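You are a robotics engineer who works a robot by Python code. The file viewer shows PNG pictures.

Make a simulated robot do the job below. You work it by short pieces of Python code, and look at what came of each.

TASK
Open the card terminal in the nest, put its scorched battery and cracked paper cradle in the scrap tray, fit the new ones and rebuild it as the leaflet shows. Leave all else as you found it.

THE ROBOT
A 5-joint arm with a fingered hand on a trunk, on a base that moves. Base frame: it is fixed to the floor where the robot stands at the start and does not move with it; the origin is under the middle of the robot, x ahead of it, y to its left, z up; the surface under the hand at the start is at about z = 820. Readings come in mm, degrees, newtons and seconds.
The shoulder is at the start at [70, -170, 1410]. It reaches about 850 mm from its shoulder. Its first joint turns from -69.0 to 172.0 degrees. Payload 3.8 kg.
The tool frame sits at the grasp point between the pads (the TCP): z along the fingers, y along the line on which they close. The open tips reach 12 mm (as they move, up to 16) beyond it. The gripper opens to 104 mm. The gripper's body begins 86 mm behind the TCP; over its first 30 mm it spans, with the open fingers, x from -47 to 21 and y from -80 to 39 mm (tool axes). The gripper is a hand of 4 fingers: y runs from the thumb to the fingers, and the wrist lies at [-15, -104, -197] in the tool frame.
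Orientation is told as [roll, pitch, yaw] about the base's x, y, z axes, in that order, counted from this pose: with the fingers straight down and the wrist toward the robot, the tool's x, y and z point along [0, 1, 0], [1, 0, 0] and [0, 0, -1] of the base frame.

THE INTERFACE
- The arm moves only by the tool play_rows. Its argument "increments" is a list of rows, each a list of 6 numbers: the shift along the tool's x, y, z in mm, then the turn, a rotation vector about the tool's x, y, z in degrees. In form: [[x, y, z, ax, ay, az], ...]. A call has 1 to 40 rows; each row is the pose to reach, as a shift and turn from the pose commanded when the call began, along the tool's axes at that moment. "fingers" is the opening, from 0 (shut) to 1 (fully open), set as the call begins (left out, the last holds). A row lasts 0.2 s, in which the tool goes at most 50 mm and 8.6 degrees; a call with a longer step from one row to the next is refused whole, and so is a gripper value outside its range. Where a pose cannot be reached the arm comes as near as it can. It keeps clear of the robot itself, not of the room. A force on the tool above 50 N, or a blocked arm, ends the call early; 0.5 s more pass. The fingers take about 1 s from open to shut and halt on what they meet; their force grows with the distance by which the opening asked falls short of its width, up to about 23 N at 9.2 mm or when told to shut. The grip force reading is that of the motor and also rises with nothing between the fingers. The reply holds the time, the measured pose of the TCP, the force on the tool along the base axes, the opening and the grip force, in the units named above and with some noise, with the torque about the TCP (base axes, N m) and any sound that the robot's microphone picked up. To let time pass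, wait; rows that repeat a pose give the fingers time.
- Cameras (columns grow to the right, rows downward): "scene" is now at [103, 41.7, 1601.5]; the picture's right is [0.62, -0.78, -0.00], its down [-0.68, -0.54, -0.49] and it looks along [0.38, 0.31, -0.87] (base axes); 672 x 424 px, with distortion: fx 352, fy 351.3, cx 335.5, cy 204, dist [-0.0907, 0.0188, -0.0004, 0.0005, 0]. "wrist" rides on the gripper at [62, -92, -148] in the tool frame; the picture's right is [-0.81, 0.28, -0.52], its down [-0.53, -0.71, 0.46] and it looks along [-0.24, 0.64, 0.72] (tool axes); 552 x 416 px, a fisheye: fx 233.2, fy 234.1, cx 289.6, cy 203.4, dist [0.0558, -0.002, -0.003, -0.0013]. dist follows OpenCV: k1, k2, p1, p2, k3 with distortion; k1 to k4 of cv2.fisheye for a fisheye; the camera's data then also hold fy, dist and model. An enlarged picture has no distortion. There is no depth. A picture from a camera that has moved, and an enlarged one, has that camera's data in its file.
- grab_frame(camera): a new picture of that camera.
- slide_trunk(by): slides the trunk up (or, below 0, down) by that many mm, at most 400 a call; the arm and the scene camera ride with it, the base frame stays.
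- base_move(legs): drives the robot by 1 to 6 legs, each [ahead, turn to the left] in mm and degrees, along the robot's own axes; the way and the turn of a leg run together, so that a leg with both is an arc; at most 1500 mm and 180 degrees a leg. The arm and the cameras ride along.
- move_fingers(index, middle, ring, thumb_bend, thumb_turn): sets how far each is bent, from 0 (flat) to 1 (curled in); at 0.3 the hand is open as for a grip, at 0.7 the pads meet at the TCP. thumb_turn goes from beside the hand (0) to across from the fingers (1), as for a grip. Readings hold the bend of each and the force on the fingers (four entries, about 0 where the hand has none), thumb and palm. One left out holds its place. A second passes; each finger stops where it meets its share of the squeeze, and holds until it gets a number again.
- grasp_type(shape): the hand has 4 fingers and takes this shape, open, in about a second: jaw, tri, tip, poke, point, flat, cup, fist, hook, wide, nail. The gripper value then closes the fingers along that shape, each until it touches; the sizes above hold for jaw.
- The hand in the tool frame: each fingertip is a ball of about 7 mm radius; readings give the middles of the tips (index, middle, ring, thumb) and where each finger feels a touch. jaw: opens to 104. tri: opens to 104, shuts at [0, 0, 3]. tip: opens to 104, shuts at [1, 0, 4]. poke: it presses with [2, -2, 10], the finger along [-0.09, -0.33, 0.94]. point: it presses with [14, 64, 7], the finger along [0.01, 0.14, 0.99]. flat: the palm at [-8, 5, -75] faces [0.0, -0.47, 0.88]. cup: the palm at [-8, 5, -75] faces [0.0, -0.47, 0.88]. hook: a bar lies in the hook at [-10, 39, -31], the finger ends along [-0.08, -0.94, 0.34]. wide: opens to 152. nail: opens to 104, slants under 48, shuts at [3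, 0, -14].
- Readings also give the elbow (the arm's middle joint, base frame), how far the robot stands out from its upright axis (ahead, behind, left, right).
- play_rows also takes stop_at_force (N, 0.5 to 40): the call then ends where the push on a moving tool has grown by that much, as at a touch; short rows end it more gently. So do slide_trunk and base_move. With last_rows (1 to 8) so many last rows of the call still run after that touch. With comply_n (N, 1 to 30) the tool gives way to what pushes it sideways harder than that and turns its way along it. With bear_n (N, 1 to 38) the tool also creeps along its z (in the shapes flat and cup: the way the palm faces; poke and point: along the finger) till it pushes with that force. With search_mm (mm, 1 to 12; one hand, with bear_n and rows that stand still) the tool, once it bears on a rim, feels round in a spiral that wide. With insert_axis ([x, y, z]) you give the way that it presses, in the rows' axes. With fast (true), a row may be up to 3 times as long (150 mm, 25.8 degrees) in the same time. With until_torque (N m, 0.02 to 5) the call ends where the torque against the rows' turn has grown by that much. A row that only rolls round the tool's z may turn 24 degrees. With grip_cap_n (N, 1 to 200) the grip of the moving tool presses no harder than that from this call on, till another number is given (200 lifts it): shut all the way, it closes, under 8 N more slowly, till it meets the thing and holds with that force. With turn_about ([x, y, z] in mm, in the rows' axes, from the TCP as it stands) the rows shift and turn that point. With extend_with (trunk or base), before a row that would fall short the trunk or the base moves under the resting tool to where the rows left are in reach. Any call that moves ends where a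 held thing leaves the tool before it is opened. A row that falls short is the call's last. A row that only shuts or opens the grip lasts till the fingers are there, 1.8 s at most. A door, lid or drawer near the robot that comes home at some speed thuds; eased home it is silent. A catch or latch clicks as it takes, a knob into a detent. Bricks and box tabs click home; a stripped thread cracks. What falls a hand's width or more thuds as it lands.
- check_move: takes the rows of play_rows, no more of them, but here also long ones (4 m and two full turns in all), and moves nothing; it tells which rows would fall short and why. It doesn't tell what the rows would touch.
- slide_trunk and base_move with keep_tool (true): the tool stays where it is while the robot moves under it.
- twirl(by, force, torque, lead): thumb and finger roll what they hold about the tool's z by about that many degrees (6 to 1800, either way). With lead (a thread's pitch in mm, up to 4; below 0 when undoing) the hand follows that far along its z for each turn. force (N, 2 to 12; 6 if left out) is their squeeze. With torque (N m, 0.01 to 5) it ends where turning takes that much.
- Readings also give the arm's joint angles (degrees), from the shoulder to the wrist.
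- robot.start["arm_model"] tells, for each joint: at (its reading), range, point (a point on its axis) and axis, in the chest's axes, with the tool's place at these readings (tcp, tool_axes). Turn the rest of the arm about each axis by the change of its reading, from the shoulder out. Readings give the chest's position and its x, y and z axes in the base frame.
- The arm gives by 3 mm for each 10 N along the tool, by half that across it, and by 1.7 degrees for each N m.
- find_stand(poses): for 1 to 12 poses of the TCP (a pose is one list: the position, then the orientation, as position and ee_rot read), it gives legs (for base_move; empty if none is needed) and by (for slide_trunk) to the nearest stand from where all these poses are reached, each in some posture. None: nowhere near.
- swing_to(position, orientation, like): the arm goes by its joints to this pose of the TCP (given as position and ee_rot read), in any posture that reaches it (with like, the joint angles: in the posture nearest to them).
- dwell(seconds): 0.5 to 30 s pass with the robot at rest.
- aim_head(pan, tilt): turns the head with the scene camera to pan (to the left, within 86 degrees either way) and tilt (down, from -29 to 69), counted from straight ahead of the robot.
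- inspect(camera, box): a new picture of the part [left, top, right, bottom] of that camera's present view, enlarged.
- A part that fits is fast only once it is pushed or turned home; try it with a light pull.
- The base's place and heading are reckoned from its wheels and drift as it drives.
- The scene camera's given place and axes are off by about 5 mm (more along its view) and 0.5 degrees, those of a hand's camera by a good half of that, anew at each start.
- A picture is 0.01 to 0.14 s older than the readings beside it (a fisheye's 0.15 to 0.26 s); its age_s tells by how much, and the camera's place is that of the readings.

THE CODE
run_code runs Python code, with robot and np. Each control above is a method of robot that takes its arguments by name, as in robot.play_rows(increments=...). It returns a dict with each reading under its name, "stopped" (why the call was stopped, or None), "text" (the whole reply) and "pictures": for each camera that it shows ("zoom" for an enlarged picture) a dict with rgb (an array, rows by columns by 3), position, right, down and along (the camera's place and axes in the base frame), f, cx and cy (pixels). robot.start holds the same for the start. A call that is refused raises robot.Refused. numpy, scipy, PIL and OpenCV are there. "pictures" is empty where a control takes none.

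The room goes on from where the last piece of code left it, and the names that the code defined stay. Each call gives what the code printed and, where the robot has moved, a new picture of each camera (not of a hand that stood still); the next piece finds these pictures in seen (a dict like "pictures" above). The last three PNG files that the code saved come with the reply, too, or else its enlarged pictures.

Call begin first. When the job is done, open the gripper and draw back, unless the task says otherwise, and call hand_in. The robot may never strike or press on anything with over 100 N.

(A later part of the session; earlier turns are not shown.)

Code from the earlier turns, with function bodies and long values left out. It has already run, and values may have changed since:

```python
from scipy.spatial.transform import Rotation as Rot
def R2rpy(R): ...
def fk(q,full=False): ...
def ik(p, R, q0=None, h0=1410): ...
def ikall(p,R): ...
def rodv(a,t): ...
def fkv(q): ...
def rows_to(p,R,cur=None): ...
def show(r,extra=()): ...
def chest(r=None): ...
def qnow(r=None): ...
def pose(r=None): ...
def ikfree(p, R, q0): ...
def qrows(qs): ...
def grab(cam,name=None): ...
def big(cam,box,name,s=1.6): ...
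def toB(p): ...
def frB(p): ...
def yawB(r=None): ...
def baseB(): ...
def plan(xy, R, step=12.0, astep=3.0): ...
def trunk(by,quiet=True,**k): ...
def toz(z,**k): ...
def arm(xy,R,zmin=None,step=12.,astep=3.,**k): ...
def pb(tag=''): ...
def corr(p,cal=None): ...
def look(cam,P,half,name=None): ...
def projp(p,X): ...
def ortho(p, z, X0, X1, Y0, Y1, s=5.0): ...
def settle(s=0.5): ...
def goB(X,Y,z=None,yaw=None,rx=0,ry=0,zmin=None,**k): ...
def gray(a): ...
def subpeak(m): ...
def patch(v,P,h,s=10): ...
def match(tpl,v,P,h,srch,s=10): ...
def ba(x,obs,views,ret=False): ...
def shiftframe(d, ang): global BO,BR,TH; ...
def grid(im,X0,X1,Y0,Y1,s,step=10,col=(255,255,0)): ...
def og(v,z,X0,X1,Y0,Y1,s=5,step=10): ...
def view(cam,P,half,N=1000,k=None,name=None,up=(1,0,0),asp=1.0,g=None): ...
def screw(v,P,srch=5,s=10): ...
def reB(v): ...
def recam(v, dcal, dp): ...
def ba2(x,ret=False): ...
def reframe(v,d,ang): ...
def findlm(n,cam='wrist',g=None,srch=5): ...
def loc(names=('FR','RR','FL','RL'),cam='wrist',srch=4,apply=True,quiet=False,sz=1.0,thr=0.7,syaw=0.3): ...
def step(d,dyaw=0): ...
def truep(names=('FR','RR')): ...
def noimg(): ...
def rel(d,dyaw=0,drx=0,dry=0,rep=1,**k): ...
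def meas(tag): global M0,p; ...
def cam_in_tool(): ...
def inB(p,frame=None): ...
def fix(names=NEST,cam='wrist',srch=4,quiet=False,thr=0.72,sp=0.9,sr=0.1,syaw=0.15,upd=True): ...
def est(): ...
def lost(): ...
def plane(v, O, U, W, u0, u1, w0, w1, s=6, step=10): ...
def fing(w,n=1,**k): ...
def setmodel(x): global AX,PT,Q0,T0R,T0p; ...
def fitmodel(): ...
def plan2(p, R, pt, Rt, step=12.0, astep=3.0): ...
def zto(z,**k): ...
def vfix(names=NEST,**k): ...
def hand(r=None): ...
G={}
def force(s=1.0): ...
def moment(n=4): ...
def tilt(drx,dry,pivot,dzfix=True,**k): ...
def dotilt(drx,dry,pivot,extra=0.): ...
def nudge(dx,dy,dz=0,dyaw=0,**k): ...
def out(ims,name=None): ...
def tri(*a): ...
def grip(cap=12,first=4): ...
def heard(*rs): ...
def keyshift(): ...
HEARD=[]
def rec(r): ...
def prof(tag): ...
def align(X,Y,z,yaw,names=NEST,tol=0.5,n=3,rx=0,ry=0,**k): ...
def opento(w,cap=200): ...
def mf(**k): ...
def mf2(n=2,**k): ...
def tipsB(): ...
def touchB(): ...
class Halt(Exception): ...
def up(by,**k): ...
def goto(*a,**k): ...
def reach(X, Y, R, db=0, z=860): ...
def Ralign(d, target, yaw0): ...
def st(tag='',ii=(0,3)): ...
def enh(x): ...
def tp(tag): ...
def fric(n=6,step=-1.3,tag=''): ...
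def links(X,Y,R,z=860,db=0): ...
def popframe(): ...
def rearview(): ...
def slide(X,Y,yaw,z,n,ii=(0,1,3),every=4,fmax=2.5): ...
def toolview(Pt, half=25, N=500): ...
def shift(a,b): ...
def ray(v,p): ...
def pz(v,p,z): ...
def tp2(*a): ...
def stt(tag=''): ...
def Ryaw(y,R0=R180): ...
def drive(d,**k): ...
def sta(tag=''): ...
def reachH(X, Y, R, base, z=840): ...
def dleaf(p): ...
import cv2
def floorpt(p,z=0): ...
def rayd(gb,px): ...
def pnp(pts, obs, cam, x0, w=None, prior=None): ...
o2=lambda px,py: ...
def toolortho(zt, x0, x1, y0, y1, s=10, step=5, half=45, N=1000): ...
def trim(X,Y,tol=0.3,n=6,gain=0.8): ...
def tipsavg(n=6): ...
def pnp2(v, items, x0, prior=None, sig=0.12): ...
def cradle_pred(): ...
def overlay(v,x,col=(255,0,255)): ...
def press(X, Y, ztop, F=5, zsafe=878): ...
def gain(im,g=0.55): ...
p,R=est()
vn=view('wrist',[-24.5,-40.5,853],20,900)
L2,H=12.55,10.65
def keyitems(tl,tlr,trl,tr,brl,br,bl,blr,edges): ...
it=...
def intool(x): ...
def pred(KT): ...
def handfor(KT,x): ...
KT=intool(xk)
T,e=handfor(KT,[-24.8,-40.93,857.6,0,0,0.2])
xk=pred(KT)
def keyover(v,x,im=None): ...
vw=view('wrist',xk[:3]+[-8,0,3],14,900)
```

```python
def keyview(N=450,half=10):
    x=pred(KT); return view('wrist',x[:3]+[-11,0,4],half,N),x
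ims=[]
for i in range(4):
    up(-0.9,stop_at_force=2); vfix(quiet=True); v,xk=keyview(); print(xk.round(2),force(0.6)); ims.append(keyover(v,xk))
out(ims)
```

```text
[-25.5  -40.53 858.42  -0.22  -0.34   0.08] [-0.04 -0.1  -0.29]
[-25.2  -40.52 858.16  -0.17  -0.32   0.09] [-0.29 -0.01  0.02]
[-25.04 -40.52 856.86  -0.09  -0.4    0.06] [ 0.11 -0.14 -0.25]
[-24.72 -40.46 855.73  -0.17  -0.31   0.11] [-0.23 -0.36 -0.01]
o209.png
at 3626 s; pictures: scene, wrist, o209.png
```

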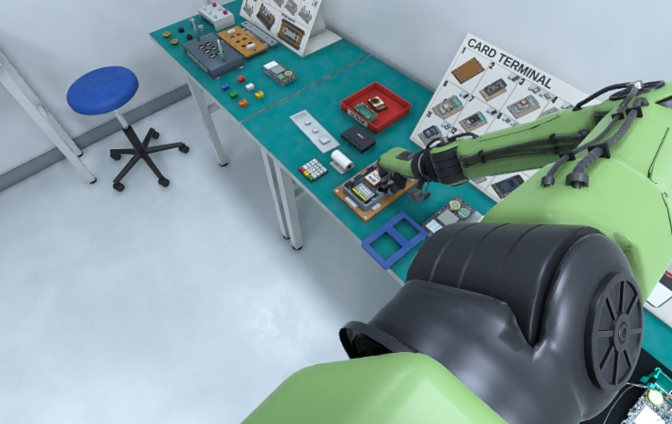

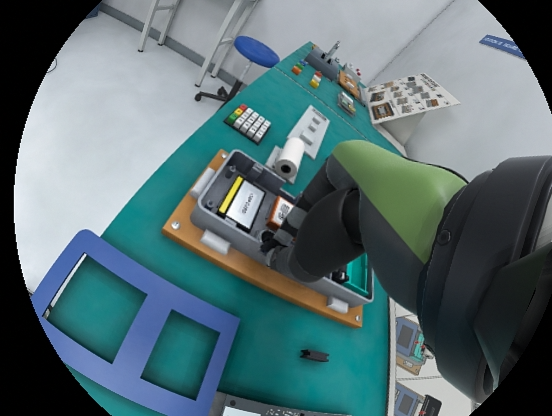

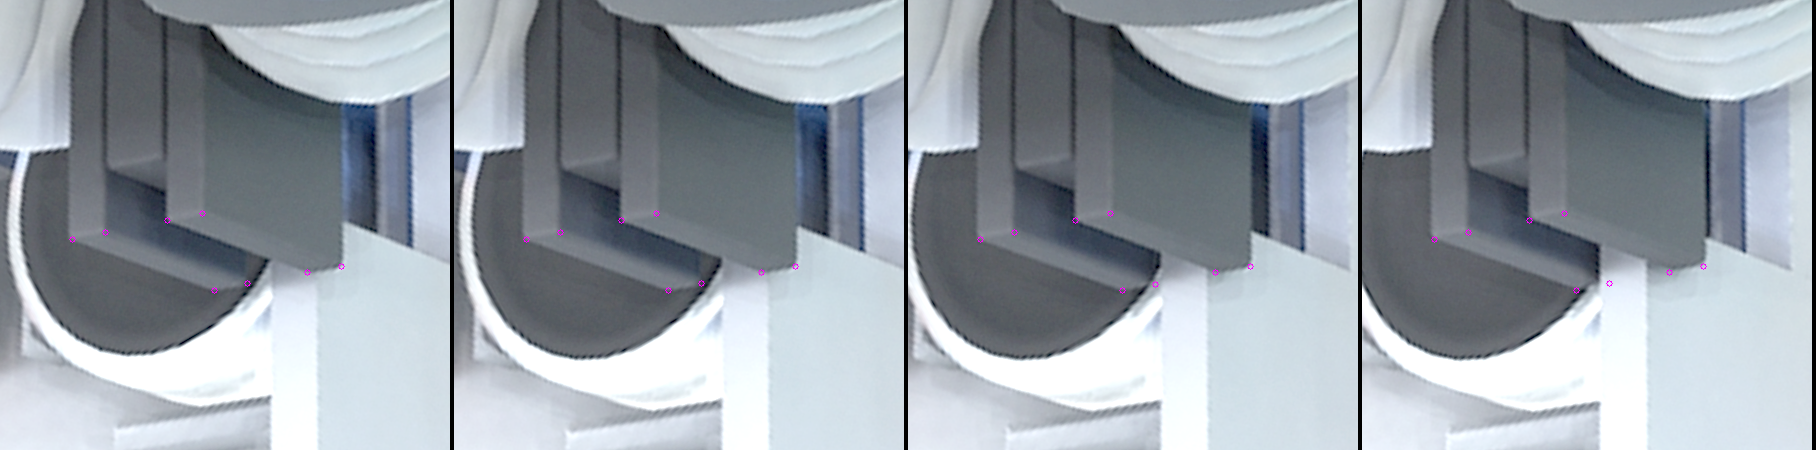

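```python
ims=[]
for i in range(4):
    r=up(-2.3,stop_at_force=2); vfix(quiet=True); v,xk=keyview(half=12); print(xk.round(2),force(0.6)); ims.append(keyover(v,xk))
    if r['stopped']: break
out(ims); stt('down')
```

```text
[-25.41 -40.38 853.87  -0.17  -0.37   0.09] [0.18 0.26 0.13]
[-24.87 -40.4  851.56  -0.17  -0.33   0.1 ] [0.35 0.36 0.25]
[-24.98 -40.51 848.78  -0.19  -0.37   0.09] [-0.06  0.29 -0.25]
[-24.53 -40.76 846.99  -0.03  -0.33   0.09] [ 0.46 -0.01 -0.35]
o210.png
down w 2.4 tcp [-23.4 -40.7 858.6] F [ 0.09 -0.    0.14] ff [3.7, 3.7] tips [[-24.3, -33.6, 853.8], [-25.0, -51.9, 854.8]] touch [[-24.3, -38.6, 854.1], None, None, [-24.4, -45.2, 854.3]]
at 3634 s; pictures: scene, wrist, o210.png
```

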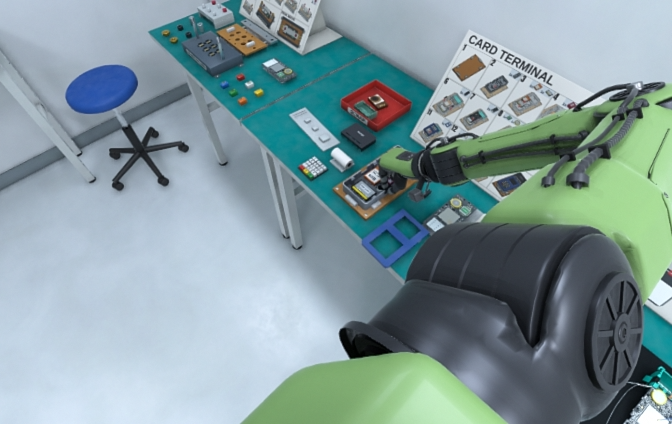

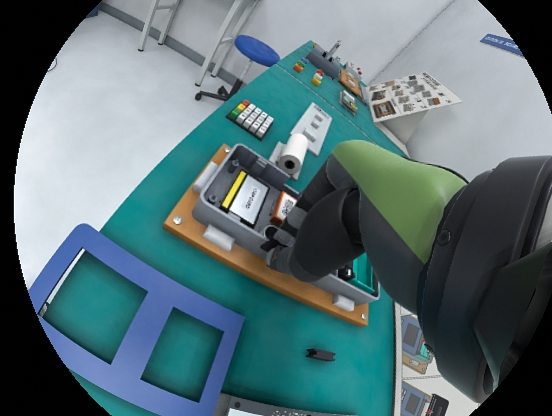

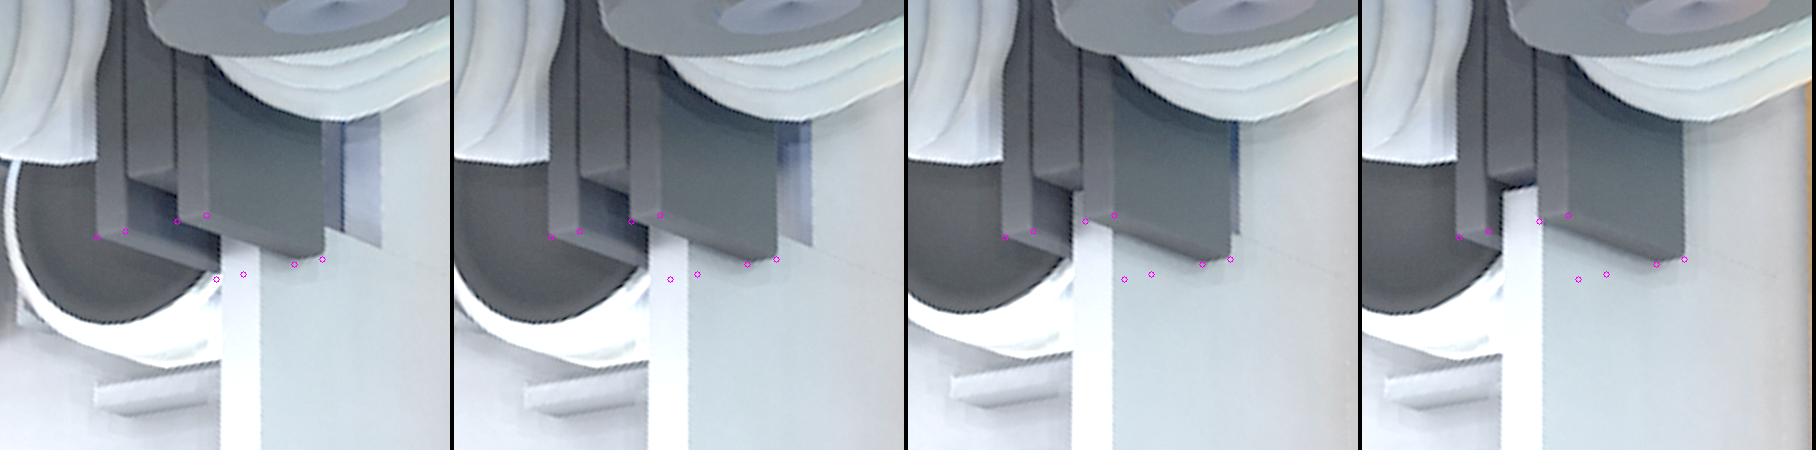

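```python
r=up(-1.0,stop_at_force=1.5); stt('seat'); opento(13); stt('open'); up(6,stop_at_force=2); up(22); opento(64); vfix()
vw=view('wrist',[-24.8,-41,853],20,800); out([gain(vw['rgb'],0.7)])
```

```text
seat w 2.4 tcp [-23.4 -40.7 857.6] F [-0.29 -0.53  0.21] ff [3.7, 3.7] tips [[-24.3, -33.6, 852.8], [-25.0, -51.9, 853.8]] touch [[-24.2, -38.4, 853.5], None, None, [-24.6, -45.5, 853.9]]
open w 12.8 tcp [-23.4 -40.7 857.6] F [ 0.19  0.11 -0.2 ] ff [0.0, 0.0] tips [[-23.8, -26.8, 854.5], [-23.5, -54.5, 853.6]] touch []
fix ['FR', 'RR', 'FL'] err 0.03 d [ 0.13  0.94 -1.42 -0.05 -0.   -0.04] TCP [-24.37 -41.14 884.96] rpy [-1.15 -5.61 88.03]
o211.png
at 3643 s; pictures: scene, wrist, o211.png
```

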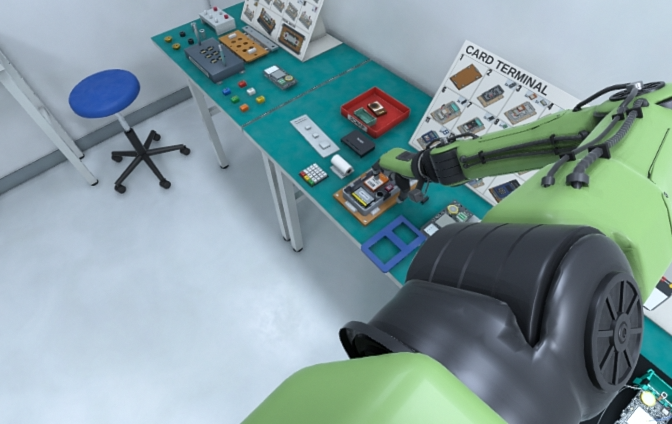

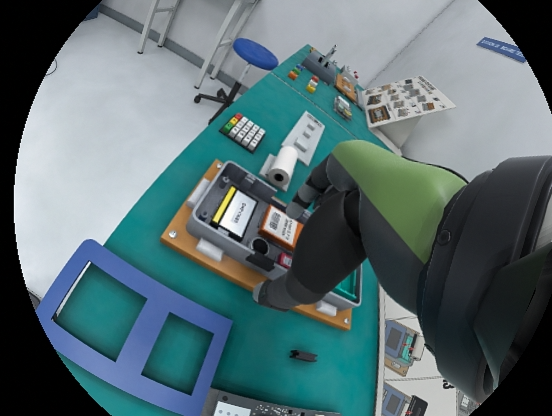

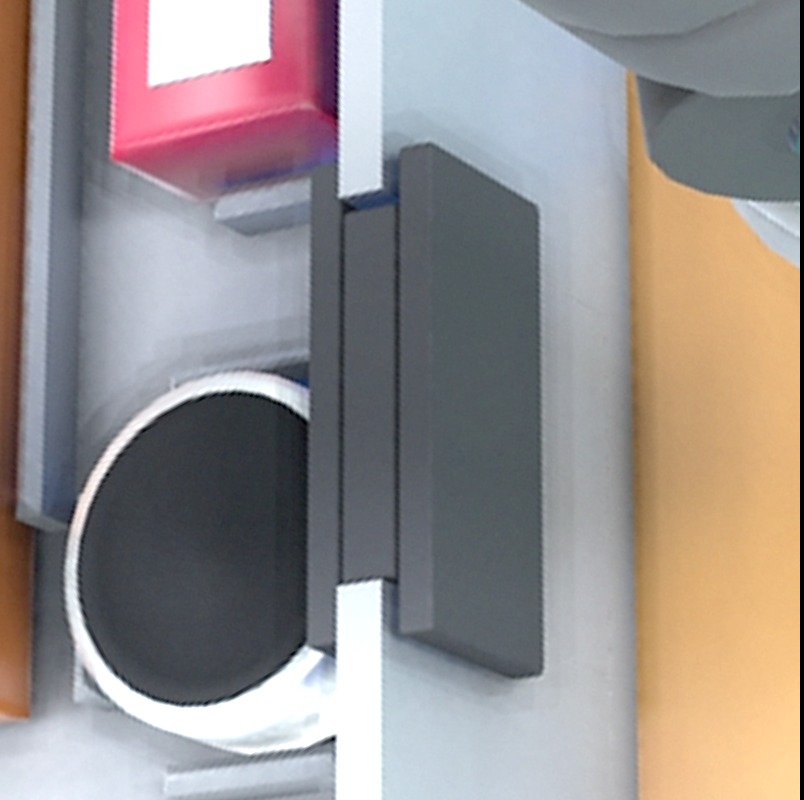

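```python
goto(53,-70,880,90); vfix(); goto(53,-104,860,90); vfix(); vfix(); p,R=est()
vw=view('wrist',[53,-104,826],22,800)
out([gain(vw['rgb'],0.7),gain(og(vw,830.3,34,72,-116,-92,20,2),0.7)])
```

```text
fix ['FR'] err 0.00 d [ 0.22 -0.2  -0.23 -0.01 -0.01 -0.  ] TCP [ 54.05 -69.85 881.63] rpy [ 0.06  0.03 89.95]
fix ['FR'] err 0.01 d [ 0.59  0.1  -0.25 -0.   -0.03 -0.05] TCP [  53.46 -104.95  858.82] rpy [ 0.04  0.11 89.93]
fix ['FR'] err 0.00 d [ 0.48  0.11 -0.18 -0.   -0.02 -0.04] TCP [  53.48 -105.    858.96] rpy [ 0.04  0.12 89.94]
o212.png
at 3649 s; pictures: scene, wrist, o212.png
```

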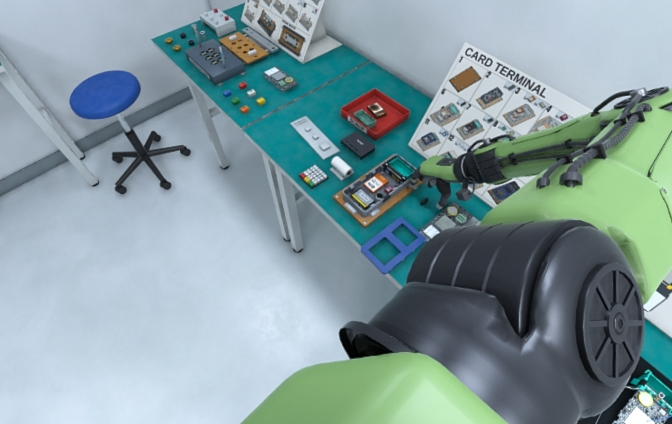

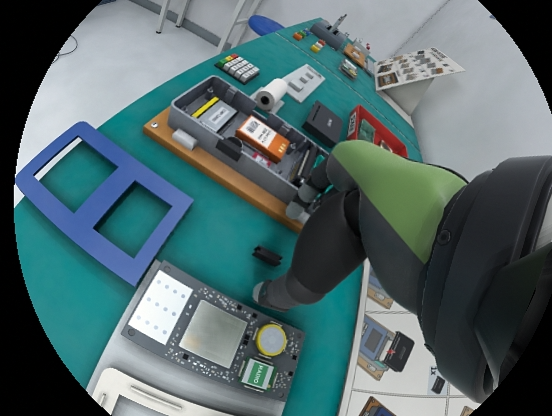

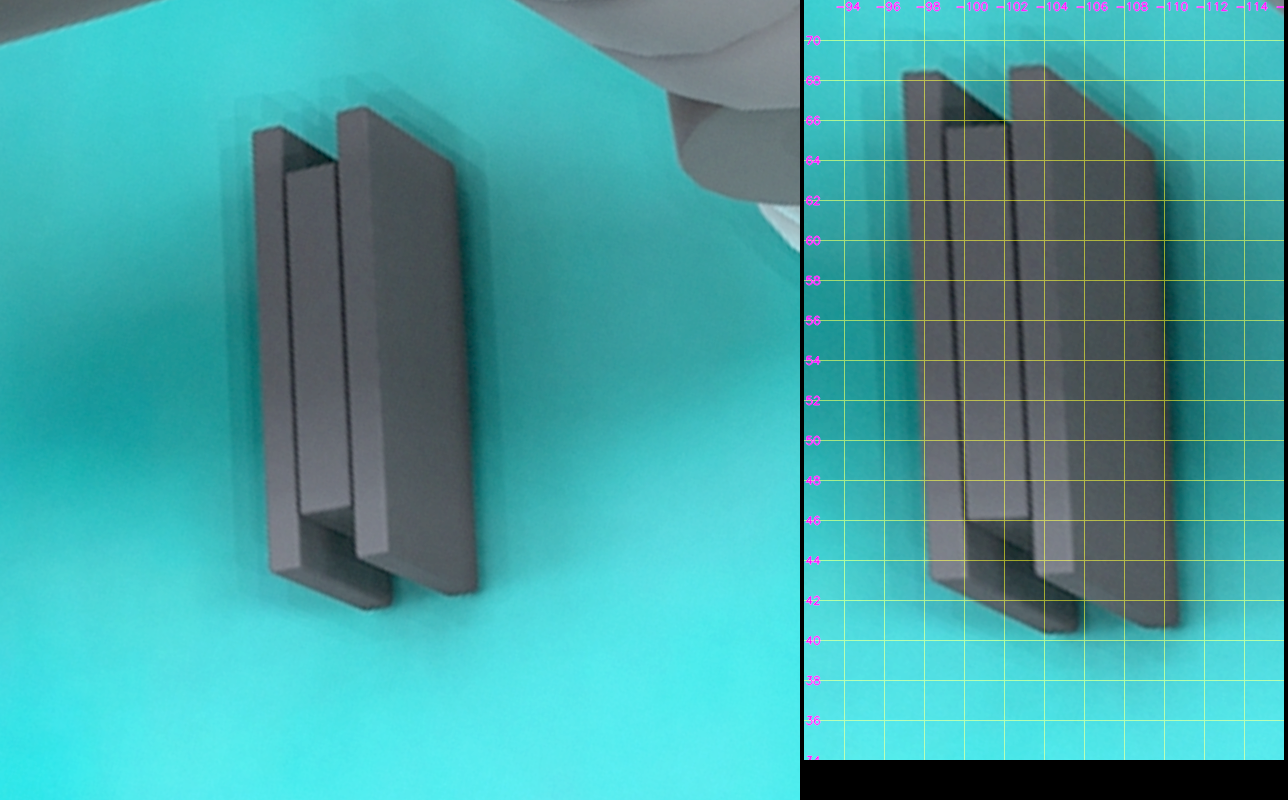

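```python
opento(14); nudge(2.5,2.7,0,3.0); zto(846); vfix(); trim(56.1,-102.1,tol=0.4)
zto(838,stop_at_force=2); up(-8,stop_at_force=1.5); vfix(); stt('table')
vt=toolortho(0,-15,15,-15,15,half=25,N=800)
out([gain(og(vt,-1.5,-16,16,-16,16,20,2),0.7)])
```

```text
fix ['FR'] err 0.01 d [-0.34  0.31  0.51  0.03  0.02  0.01] TCP [  56.44 -102.07  845.42] rpy [ 0.06  0.07 92.79]
trim [  56.44 -102.07  845.42] [ 0.06  0.07 92.79] steps 0
t 3656.5 pos [605.0, 87.3, 832.5] rot [0.2, 0.1, 100.2] F [1.7, -0.2, 2.5] w 15.1 h 1313.6 q [-53.0, 80.6, 80.0, 9.4, 81.6] stop the force on the tool changed by as much as was asked; the commanded pose is now the measured one
fix ['FR'] err 0.01 d [ 0.43 -0.17 -0.48 -0.02 -0.02 -0.02] TCP [  56.22 -102.08  832.99] rpy [ 0.11  0.08 92.76]
table w 14.9 tcp [  56.2 -102.1  833. ] F [ 0.43 -0.67  3.1 ] ff [1.9, 0.7] tips [[54.8, -88.1, 829.1], [56.9, -116.9, 829.8]] touch [[50.8, -86.6, 821.5], None, None, [53.2, -120.5, 820.7]]
o213.png
at 3658 s; pictures: scene, wrist, o213.png
```

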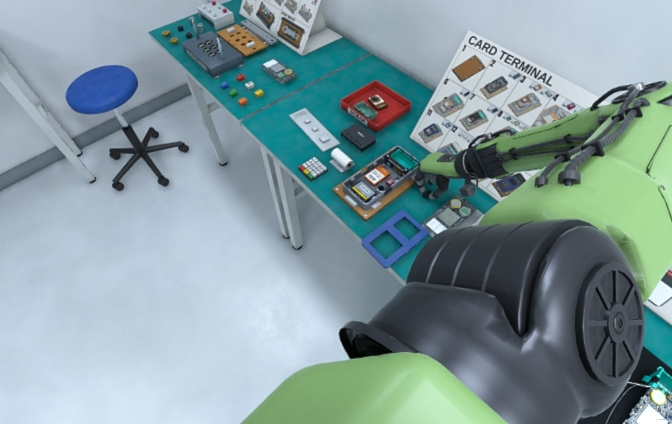

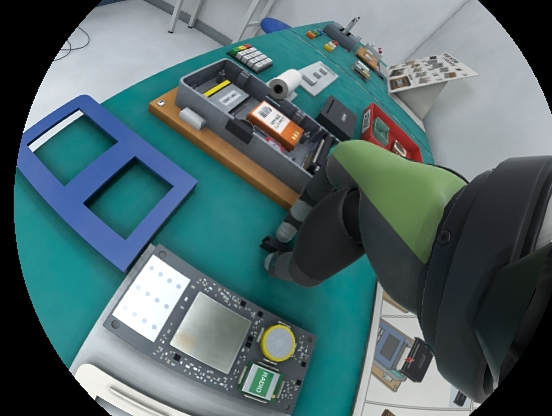

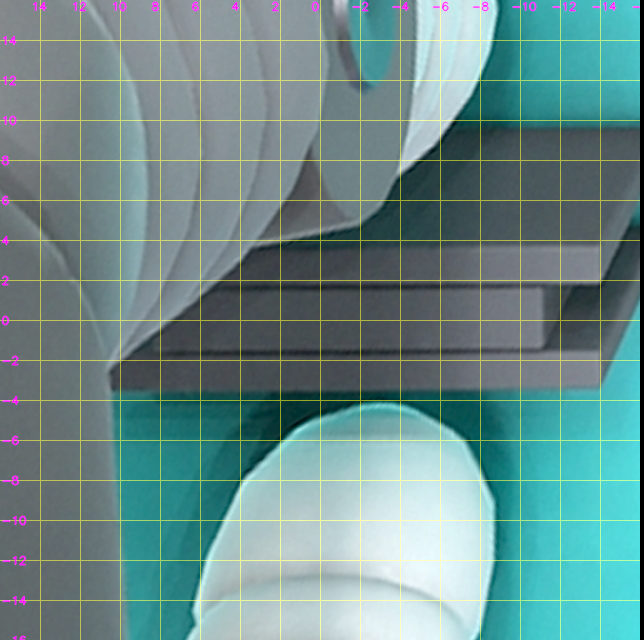

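```python
up(0.5); grip(3,3); stt('grip'); up(5); stt('lift')
zto(880); goto(-23.6,41,878,88.1,-0.8,-5.6,step=8); vfix(); vfix(); stt('over'); p,R=est()
vw=view('wrist',p+[-6,0,-8],14,900); vn=view('wrist',[-24.5,40.5,853],20,900)
out([keyover(vw,pred(KT)),vn['rgb']])
```

```text
w 0.0 ff 2.6 [7.0, 0.0, 0.0, 0.0, 4.0, 0.0] tips [[0.7, 10.2, 4.8], [-7.3, -3.3, -52.9], [-25.1, -6.8, -60.0], [-1.0, -9.7, 4.3]] F [-0.2, 1.2, 3.4] M [0.02, 0.01, -0.01]
touch [[1.6, 8.5, 7.6], None, None, [0.3, -3.4, 4.6]] F [-0.4   1.08  3.28]
grip w 0.0 tcp [  56.2 -102.1  833.5] F [-0.44  1.3   3.61] ff [7.0, 4.0] tips [[55.0, -91.9, 828.7], [57.7, -111.7, 829.2]] touch [[54.4, -94.4, 825.8], None, None, [55.8, -104.5, 829.4]]
lift w 0.0 tcp [  56.2 -102.1  838.5] F [0.08 0.18 0.27] ff [4.2, 4.2] tips [[55.1, -93.9, 833.3], [57.7, -111.7, 834.2]] touch [[55.0, -97.8, 834.1], None, None, [55.8, -104.8, 834.7]]
fix ['FR', 'RR', 'FL'] err 0.05 d [-1.    0.76 -1.48 -0.02  0.01  0.02] TCP [-24.87  40.43 877.09] rpy [-0.72 -5.83 88.35]
fix ['FR', 'RR', 'FL'] err 0.04 d [-1.19  0.67 -1.17 -0.03  0.    0.02] TCP [-24.95  40.34 877.07] rpy [-0.73 -5.82 88.33]
over w 0.0 tcp [-24.9  40.3 877.1] F [ 0.11 -0.14  0.41] ff [4.2, 4.1] tips [[-25.3, 49.0, 872.7], [-24.4, 32.0, 871.6]] touch [[-26.1, 44.0, 873.4], None, None, [-24.4, 38.3, 872.4]]
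o214.png
at 3672 s; pictures: scene, wrist, o214.png
```

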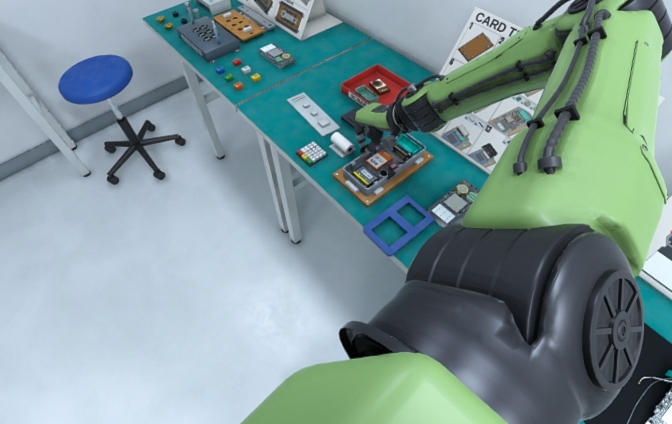

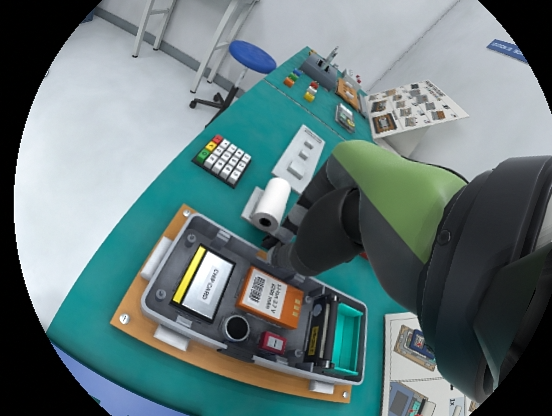

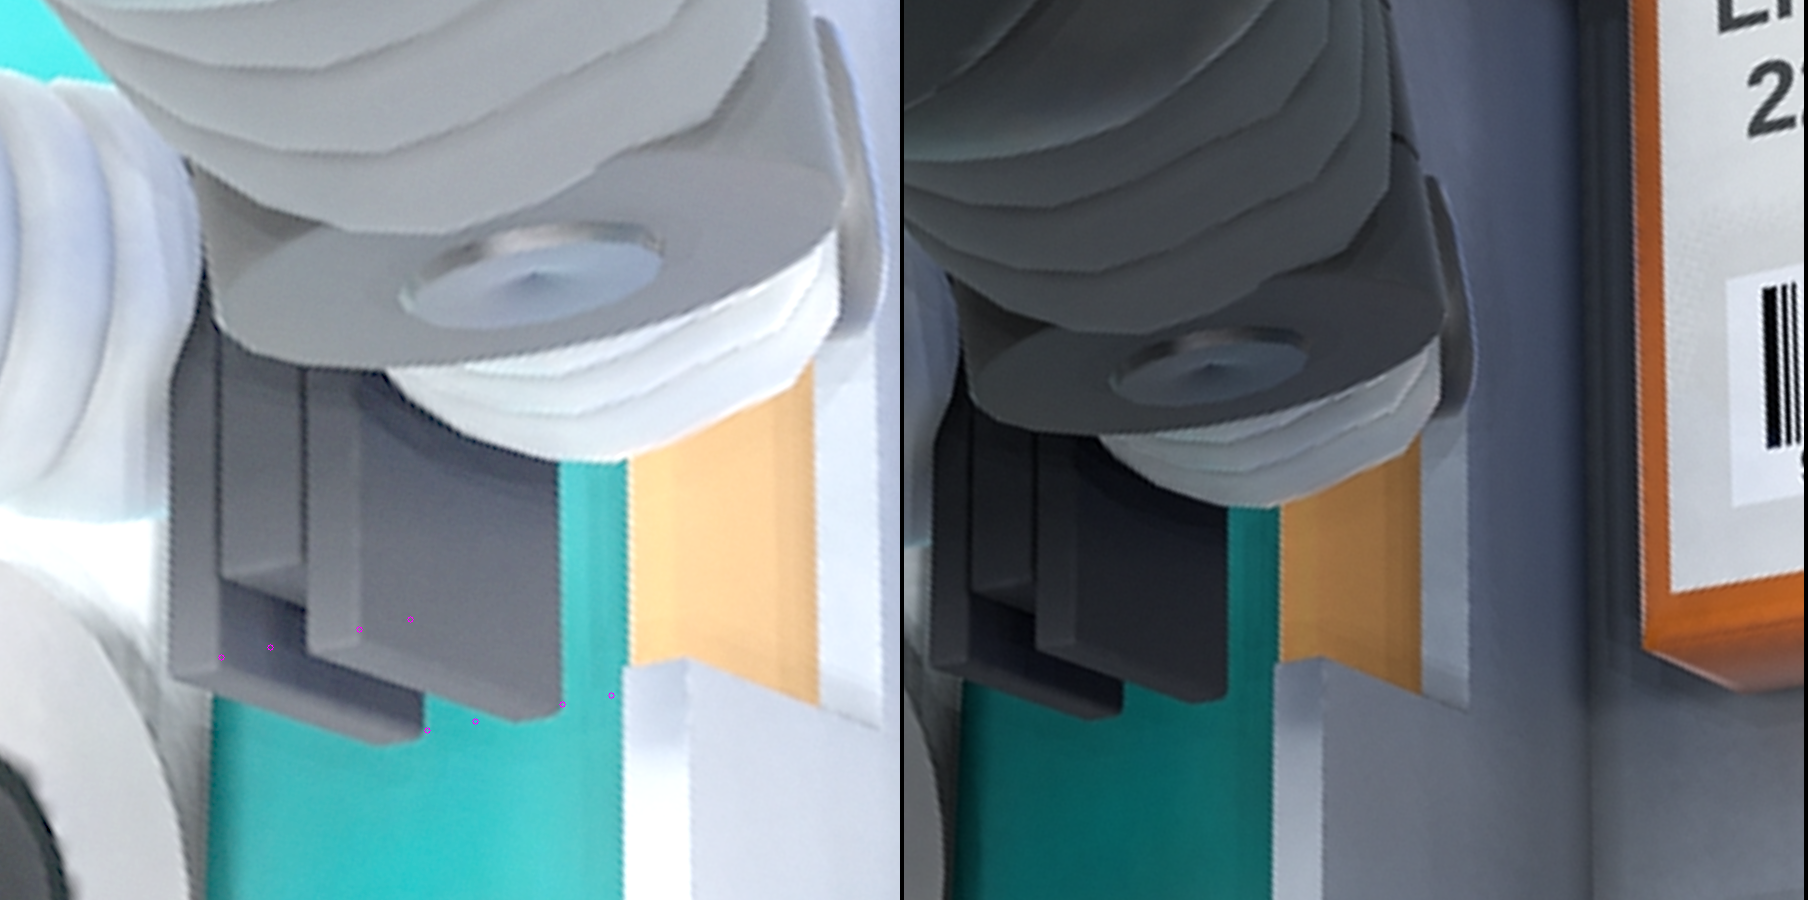

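```python
it=keyitems((168,678),(219,668),(308,651),(360,641),(516,722),(563,713),(380,747),(426,738),[((None,3.5,H),(169,400)),((None,-3.5,0),(560,465)),((None,1.65,H),(217,340)),((None,-1.65,H),(306,372))])
xk=pnp2(vw,it,[-25,42,865.2,0,0,0],prior=[5,5,0.3,10,10,10],sig=0.06); print(p,R2rpy(R))
a,b=pz(vn,(1274-904,664),857.6),pz(vn,(1324-904,657),857.6); print('notch',a,b,'far',pz(vn,(1272-904,895),857.6),pz(vn,(1323-904,895),857.6))
KT=intool(xk); NL=[(a[0]+b[0])/2+10.03,(a[1]+b[1])/2]; T,e=handfor(KT,NL+[857.6,0,0,0.2]); print(KT[0],NL,T,e)
goto(T[0],T[1],T[2]+7,e[2],e[0],e[1],step=6,astep=1.5); vfix(); trim(T[0],T[1],tol=0.3); zto(T[2]+2.0); vfix(); xk=pred(KT); print(xk.round(2)); stt('above')
vw=view('wrist',xk[:3]+[-8,0,3],14,900); out([keyover(vw,xk)])
```

```text
pose [-26.39  42.21 865.62  -0.26  -0.47   0.6 ] sd [0.1  0.21 0.28 0.25 0.23 0.28] res [0.11 0.03 0.03 0.09 0.09 0.04 0.02 0.05 0.08 0.09 0.07 0.02]
[-24.95  40.34 877.07] [-0.73 -5.82 88.33]
notch [-35.26  41.6  857.6 ] [-35.33  39.03 857.6 ] far [-45.39  41.64 857.6 ] [-45.69  39.06 857.6 ]
[ 1.64  0.66 11.55] [np.float64(-25.265934622841577), np.float64(40.31919932689268)] [-23.74  38.39 869.03] [-0.25 -6.06 87.89]
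fix ['FR', 'RR', 'FL'] err 0.02 d [-0.38  0.72 -0.35  0.02  0.03 -0.03] TCP [-23.39  38.28 875.86] rpy [-0.1  -5.76 87.76]
trim [-23.47  38.25 875.94] [-0.09 -5.78 87.76] steps 1
fix ['FR', 'RR', 'FL'] err 0.03 d [-1.    1.06 -0.37  0.01  0.01  0.05] TCP [-23.6   38.07 871.85] rpy [-0.05 -5.73 87.75]
[-25.16  39.94 860.42  -0.32   0.22   0.08]
above w 0.0 tcp [-23.6  38.1 871.9] F [-0.07  0.1  -0.21] ff [4.2, 4.2] tips [[-23.9, 46.8, 867.5], [-23.2, 29.8, 866.4]] touch [[-24.7, 42.7, 868.2], None, None, [-23.2, 35.7, 868.0]]
o215.png
at 3677 s; pictures: scene, wrist, o215.png
```

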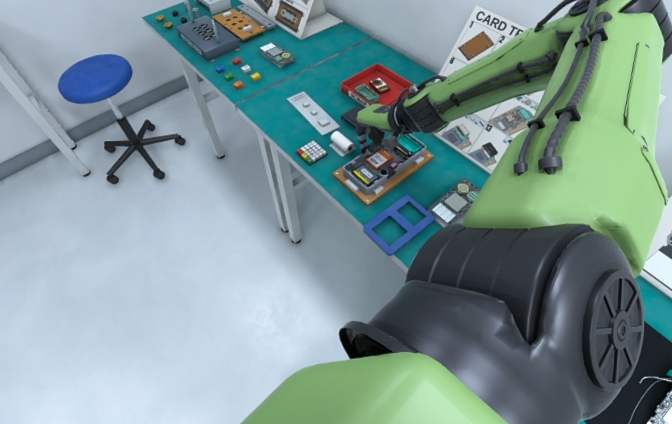

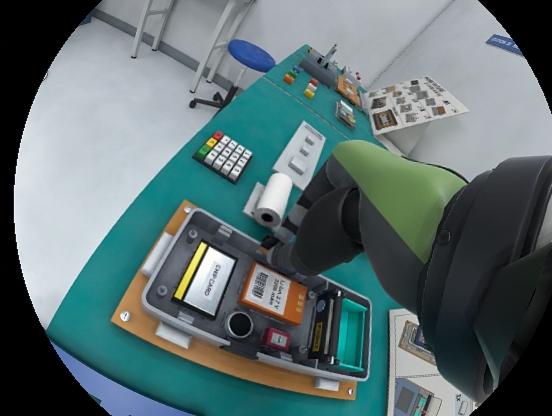

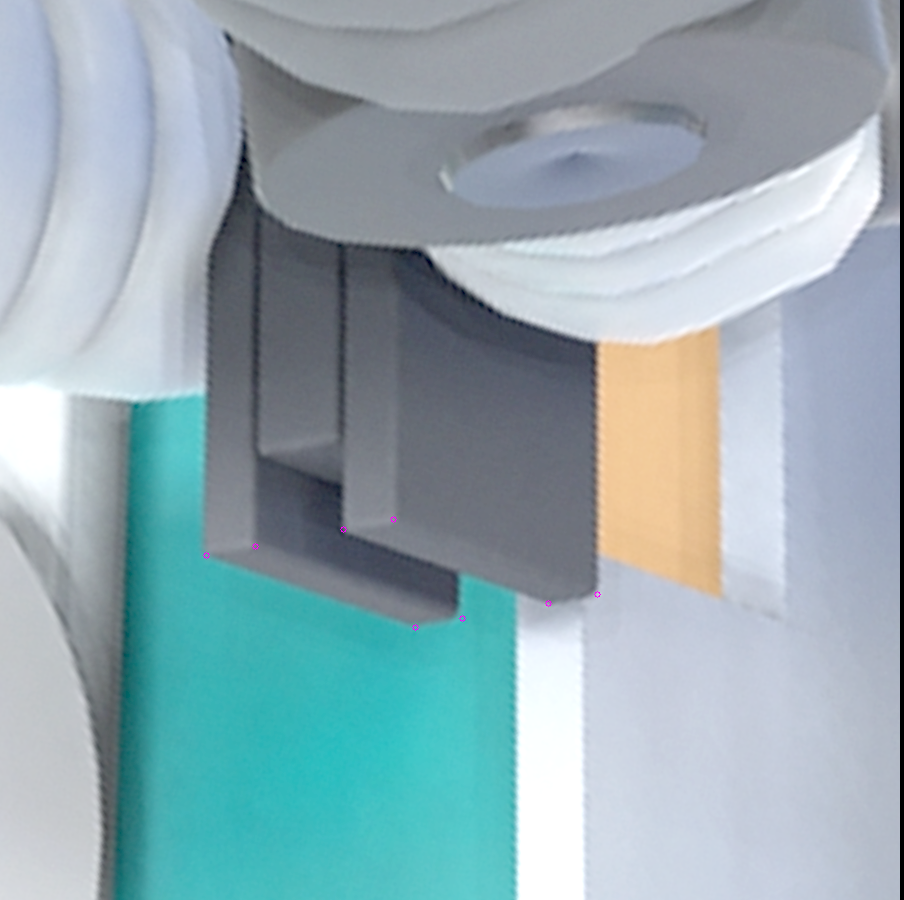

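```python
trim(-23.8,38.5,tol=0.22,gain=0.7); ims=[]
for i in range(4):
    up(-1.1,stop_at_force=2); vfix(quiet=True); v,xk=keyview(); print(xk.round(2),force(0.6)); ims.append(keyover(v,xk))
out(ims)
```

```text
trim [-23.77  38.46 871.52] [-0.09 -5.74 87.76] steps 5
[-25.06  40.28 858.9   -0.3    0.17   0.07] [ 0.18  0.15 -0.13]
[-24.78  40.39 857.72  -0.37   0.23   0.09] [ 0.23 -0.2   0.06]
[-25.36  41.05 856.57  -0.25   0.14   0.09] [ 0.01 -0.37  0.  ]
[-25.05  41.07 855.27  -0.33   0.21   0.09] [ 0.25 -0.02  0.06]
o216.png
at 3690 s; pictures: scene, wrist, o216.png
```

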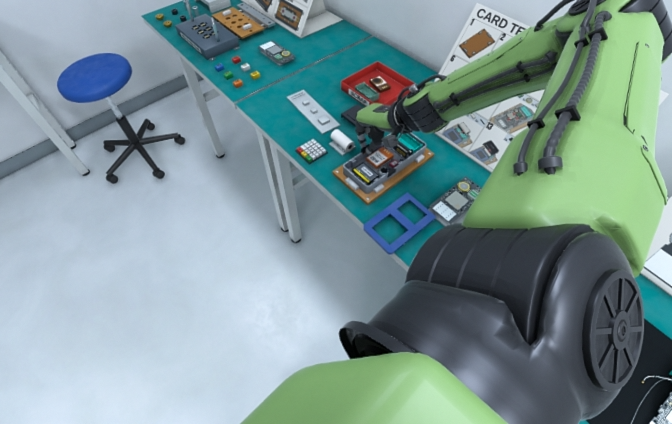

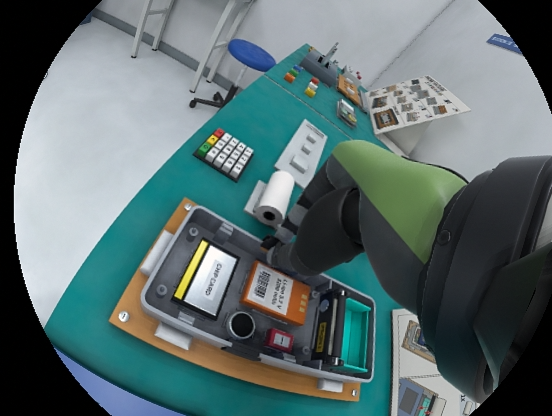

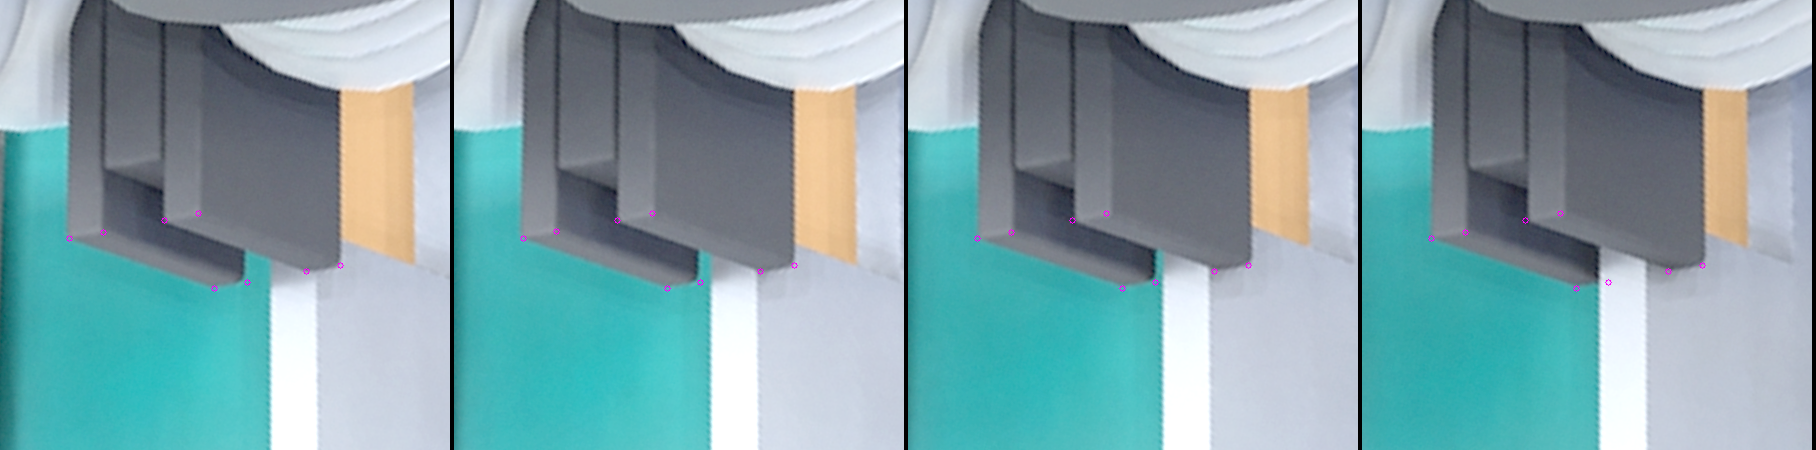

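```python
ims=[]
for i in range(4):
    r=up(-2.1,stop_at_force=1.5); vfix(quiet=True); v,xk=keyview(half=12); f=force(0.6); print(xk.round(2),f); ims.append(keyover(v,xk))
    if r['stopped'] or f[2]>1: break
out(ims); stt('down')
```

```text
[-25.09  40.44 853.53  -0.35   0.25   0.11] [ 0.27  0.12 -0.15]
[-24.76  40.23 851.96  -0.26   0.17   0.09] [-0.35  0.22  0.26]
[-24.91  40.48 849.41  -0.35   0.19   0.09] [-0.15  0.25  0.15]
[-25.38  41.11 847.48  -0.3    0.19   0.1 ] [0.05 0.15 0.02]
o217.png
down w 0.0 tcp [-23.8  39.2 858.9] F [ 0.37 -0.2  -0.46] ff [4.2, 4.3] tips [[-24.2, 47.9, 854.6], [-23.4, 30.9, 853.5]] touch [[-25.0, 44.7, 856.0], None, None, [-23.6, 36.3, 854.6]]
at 3698 s; pictures: scene, wrist, o217.png
```

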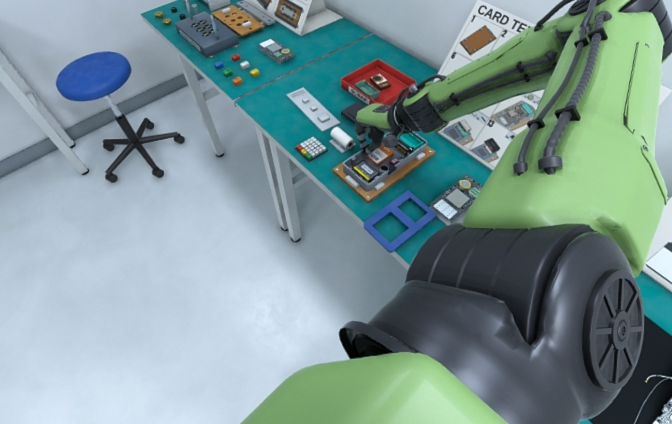

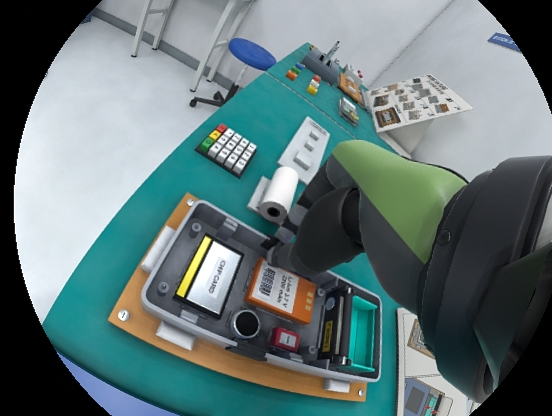

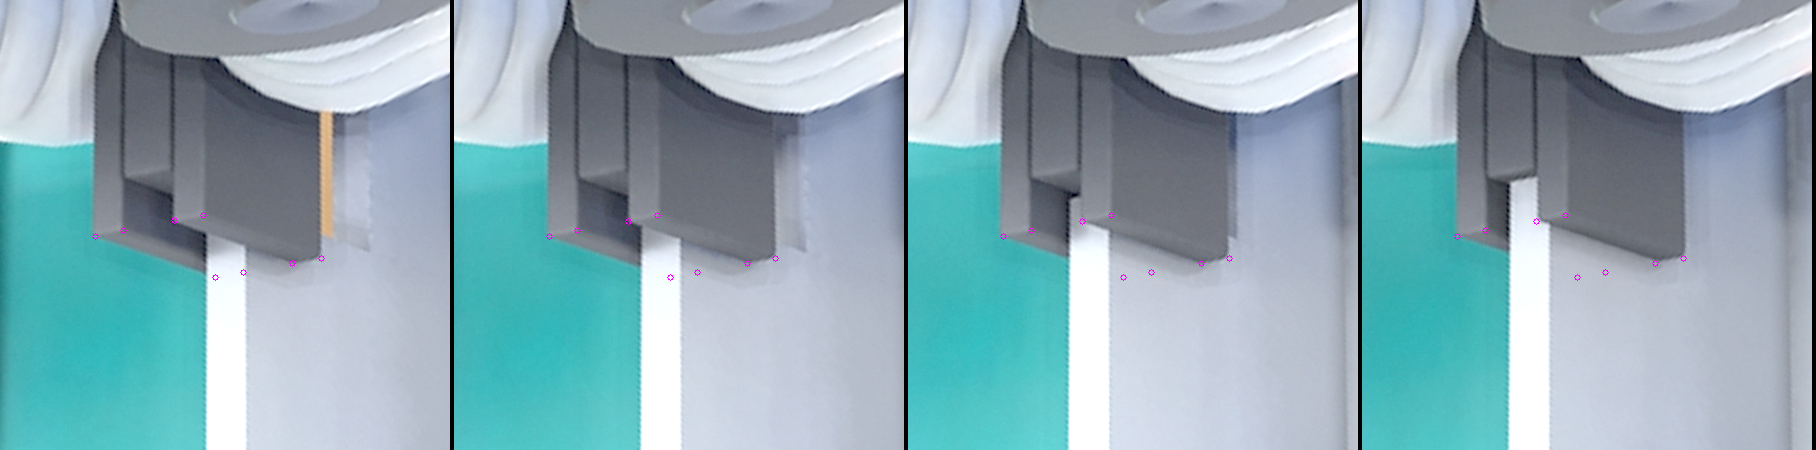

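```python
up(-0.5,stop_at_force=1.5); opento(12); stt('open'); up(6,stop_at_force=2); up(24); opento(70); goto(-24,30,892,90); vfix(); vfix()
vw=view('wrist',[-24.8,41,853],20,700); v2=view('wrist',[-24.8,-41,853],20,700); out([gain(vw['rgb'],0.7),gain(v2['rgb'],0.7)])
```

```text
open w 12.0 tcp [-23.8  39.2 858.4] F [ 0.07 -0.68  4.6 ] ff [0.0, 1.3] tips [[-24.2, 53.6, 856.2], [-24.9, 24.5, 852.2]] touch [None, None, None, [-28.5, 24.1, 844.6]]
fix ['FR', 'RR', 'FL'] err 0.02 d [-0.41  0.98  0.15  0.03 -0.   -0.02] TCP [-22.69  30.58 891.78] rpy [-0.13 -0.04 90.09]
fix ['FR', 'RR', 'FL'] err 0.03 d [-0.49  0.97  0.09  0.02 -0.01 -0.03] TCP [-22.76  30.61 891.84] rpy [-0.14 -0.04 90.08]
o218.png
at 3709 s; pictures: scene, wrist, o218.png
```

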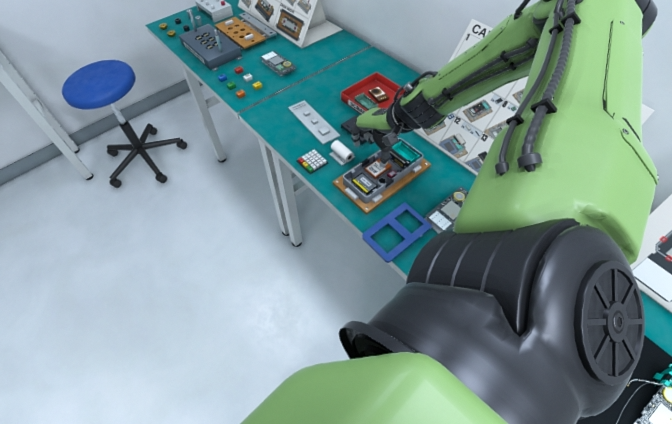

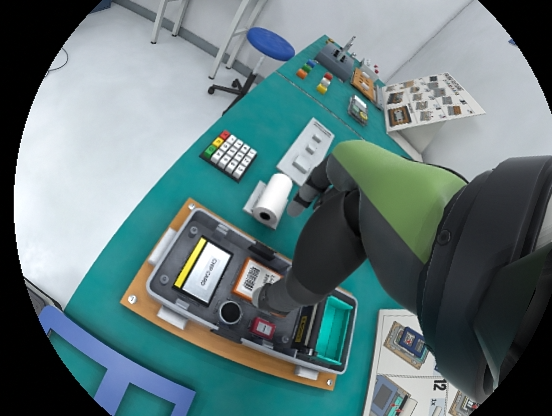

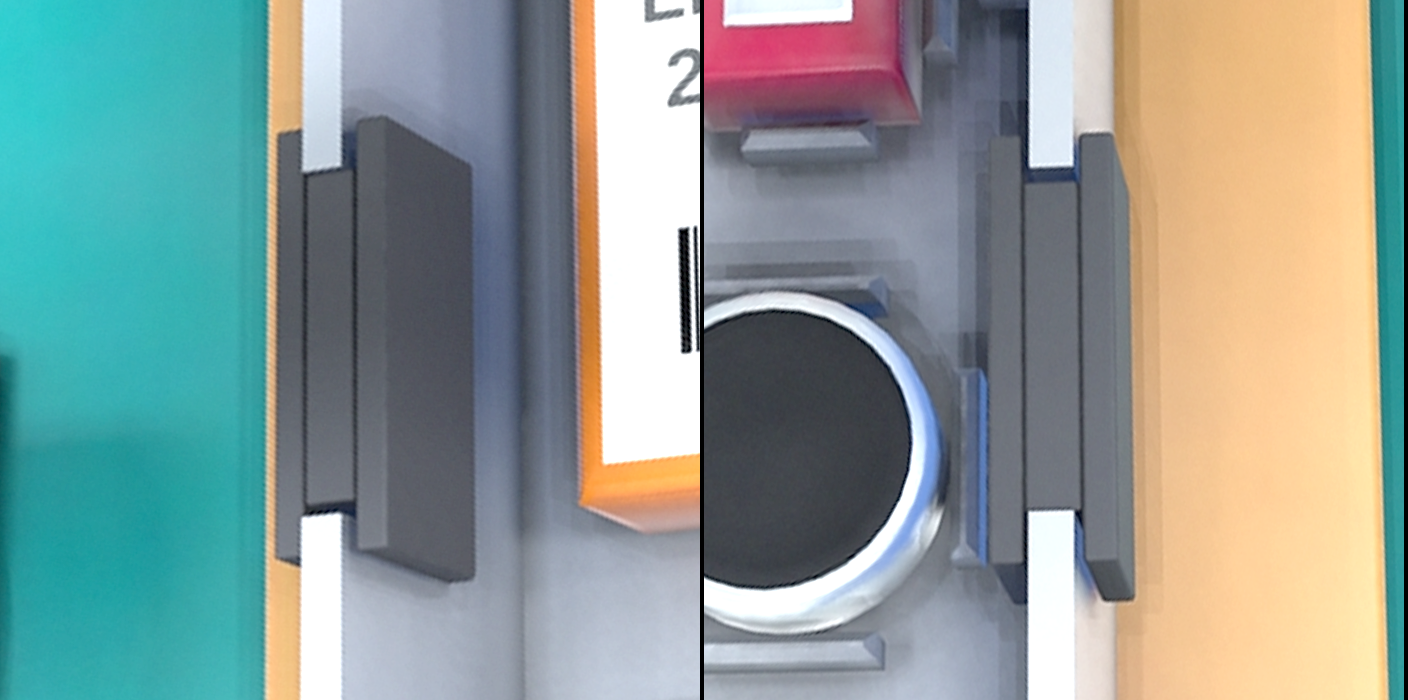

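```python
print(G['board_rest'],G['board_pick']); print(HEARD)
va=view('wrist',[-89,-25,849],9,450); vb=view('wrist',[-89,25,849],9,450); vc=view('wrist',[28,-25,849],9,450)
out([va['rgb'],vb['rgb'],vc['rgb']])
out([og(va,850.7,-95,-83,-31,-19,36,1),og(vb,850.7,-95,-83,19,31,36,1),og(vc,850.7,22,34,-31,-19,36,1)])
```

```text
{'tcp': (49, -182, 831)} {'tcp': (-24.6, -0.2, 843.8), 'shape': 'nail', 'cap': 9}
[(670.4, 'heard: snap'), (844.9, 'heard: pop'), (982.6, 'heard: snap'), (1323.1, 'heard: pop'), (1368.8, 'heard: snap'), (1417.7, 'heard: pop'), (1466.7, 'heard: snap'), (1703.8, 'heard: pop'), (1910.1, 'heard: pop'), (2102.1, 'heard: snap'), (2174.7, 'heard: pop'), (2216.2, 'heard: snap'), (2601.0, 'heard: pop'), (2907.8, 'heard: pop'), (3373.6, 'heard: pop'), (3397.7, 'heard: snap'), (3405.6, 'heard: snap'), (3573.3, 'heard: snap')]
o219.png
o220.png
at 3709 s; pictures: o219.png, o220.png
```

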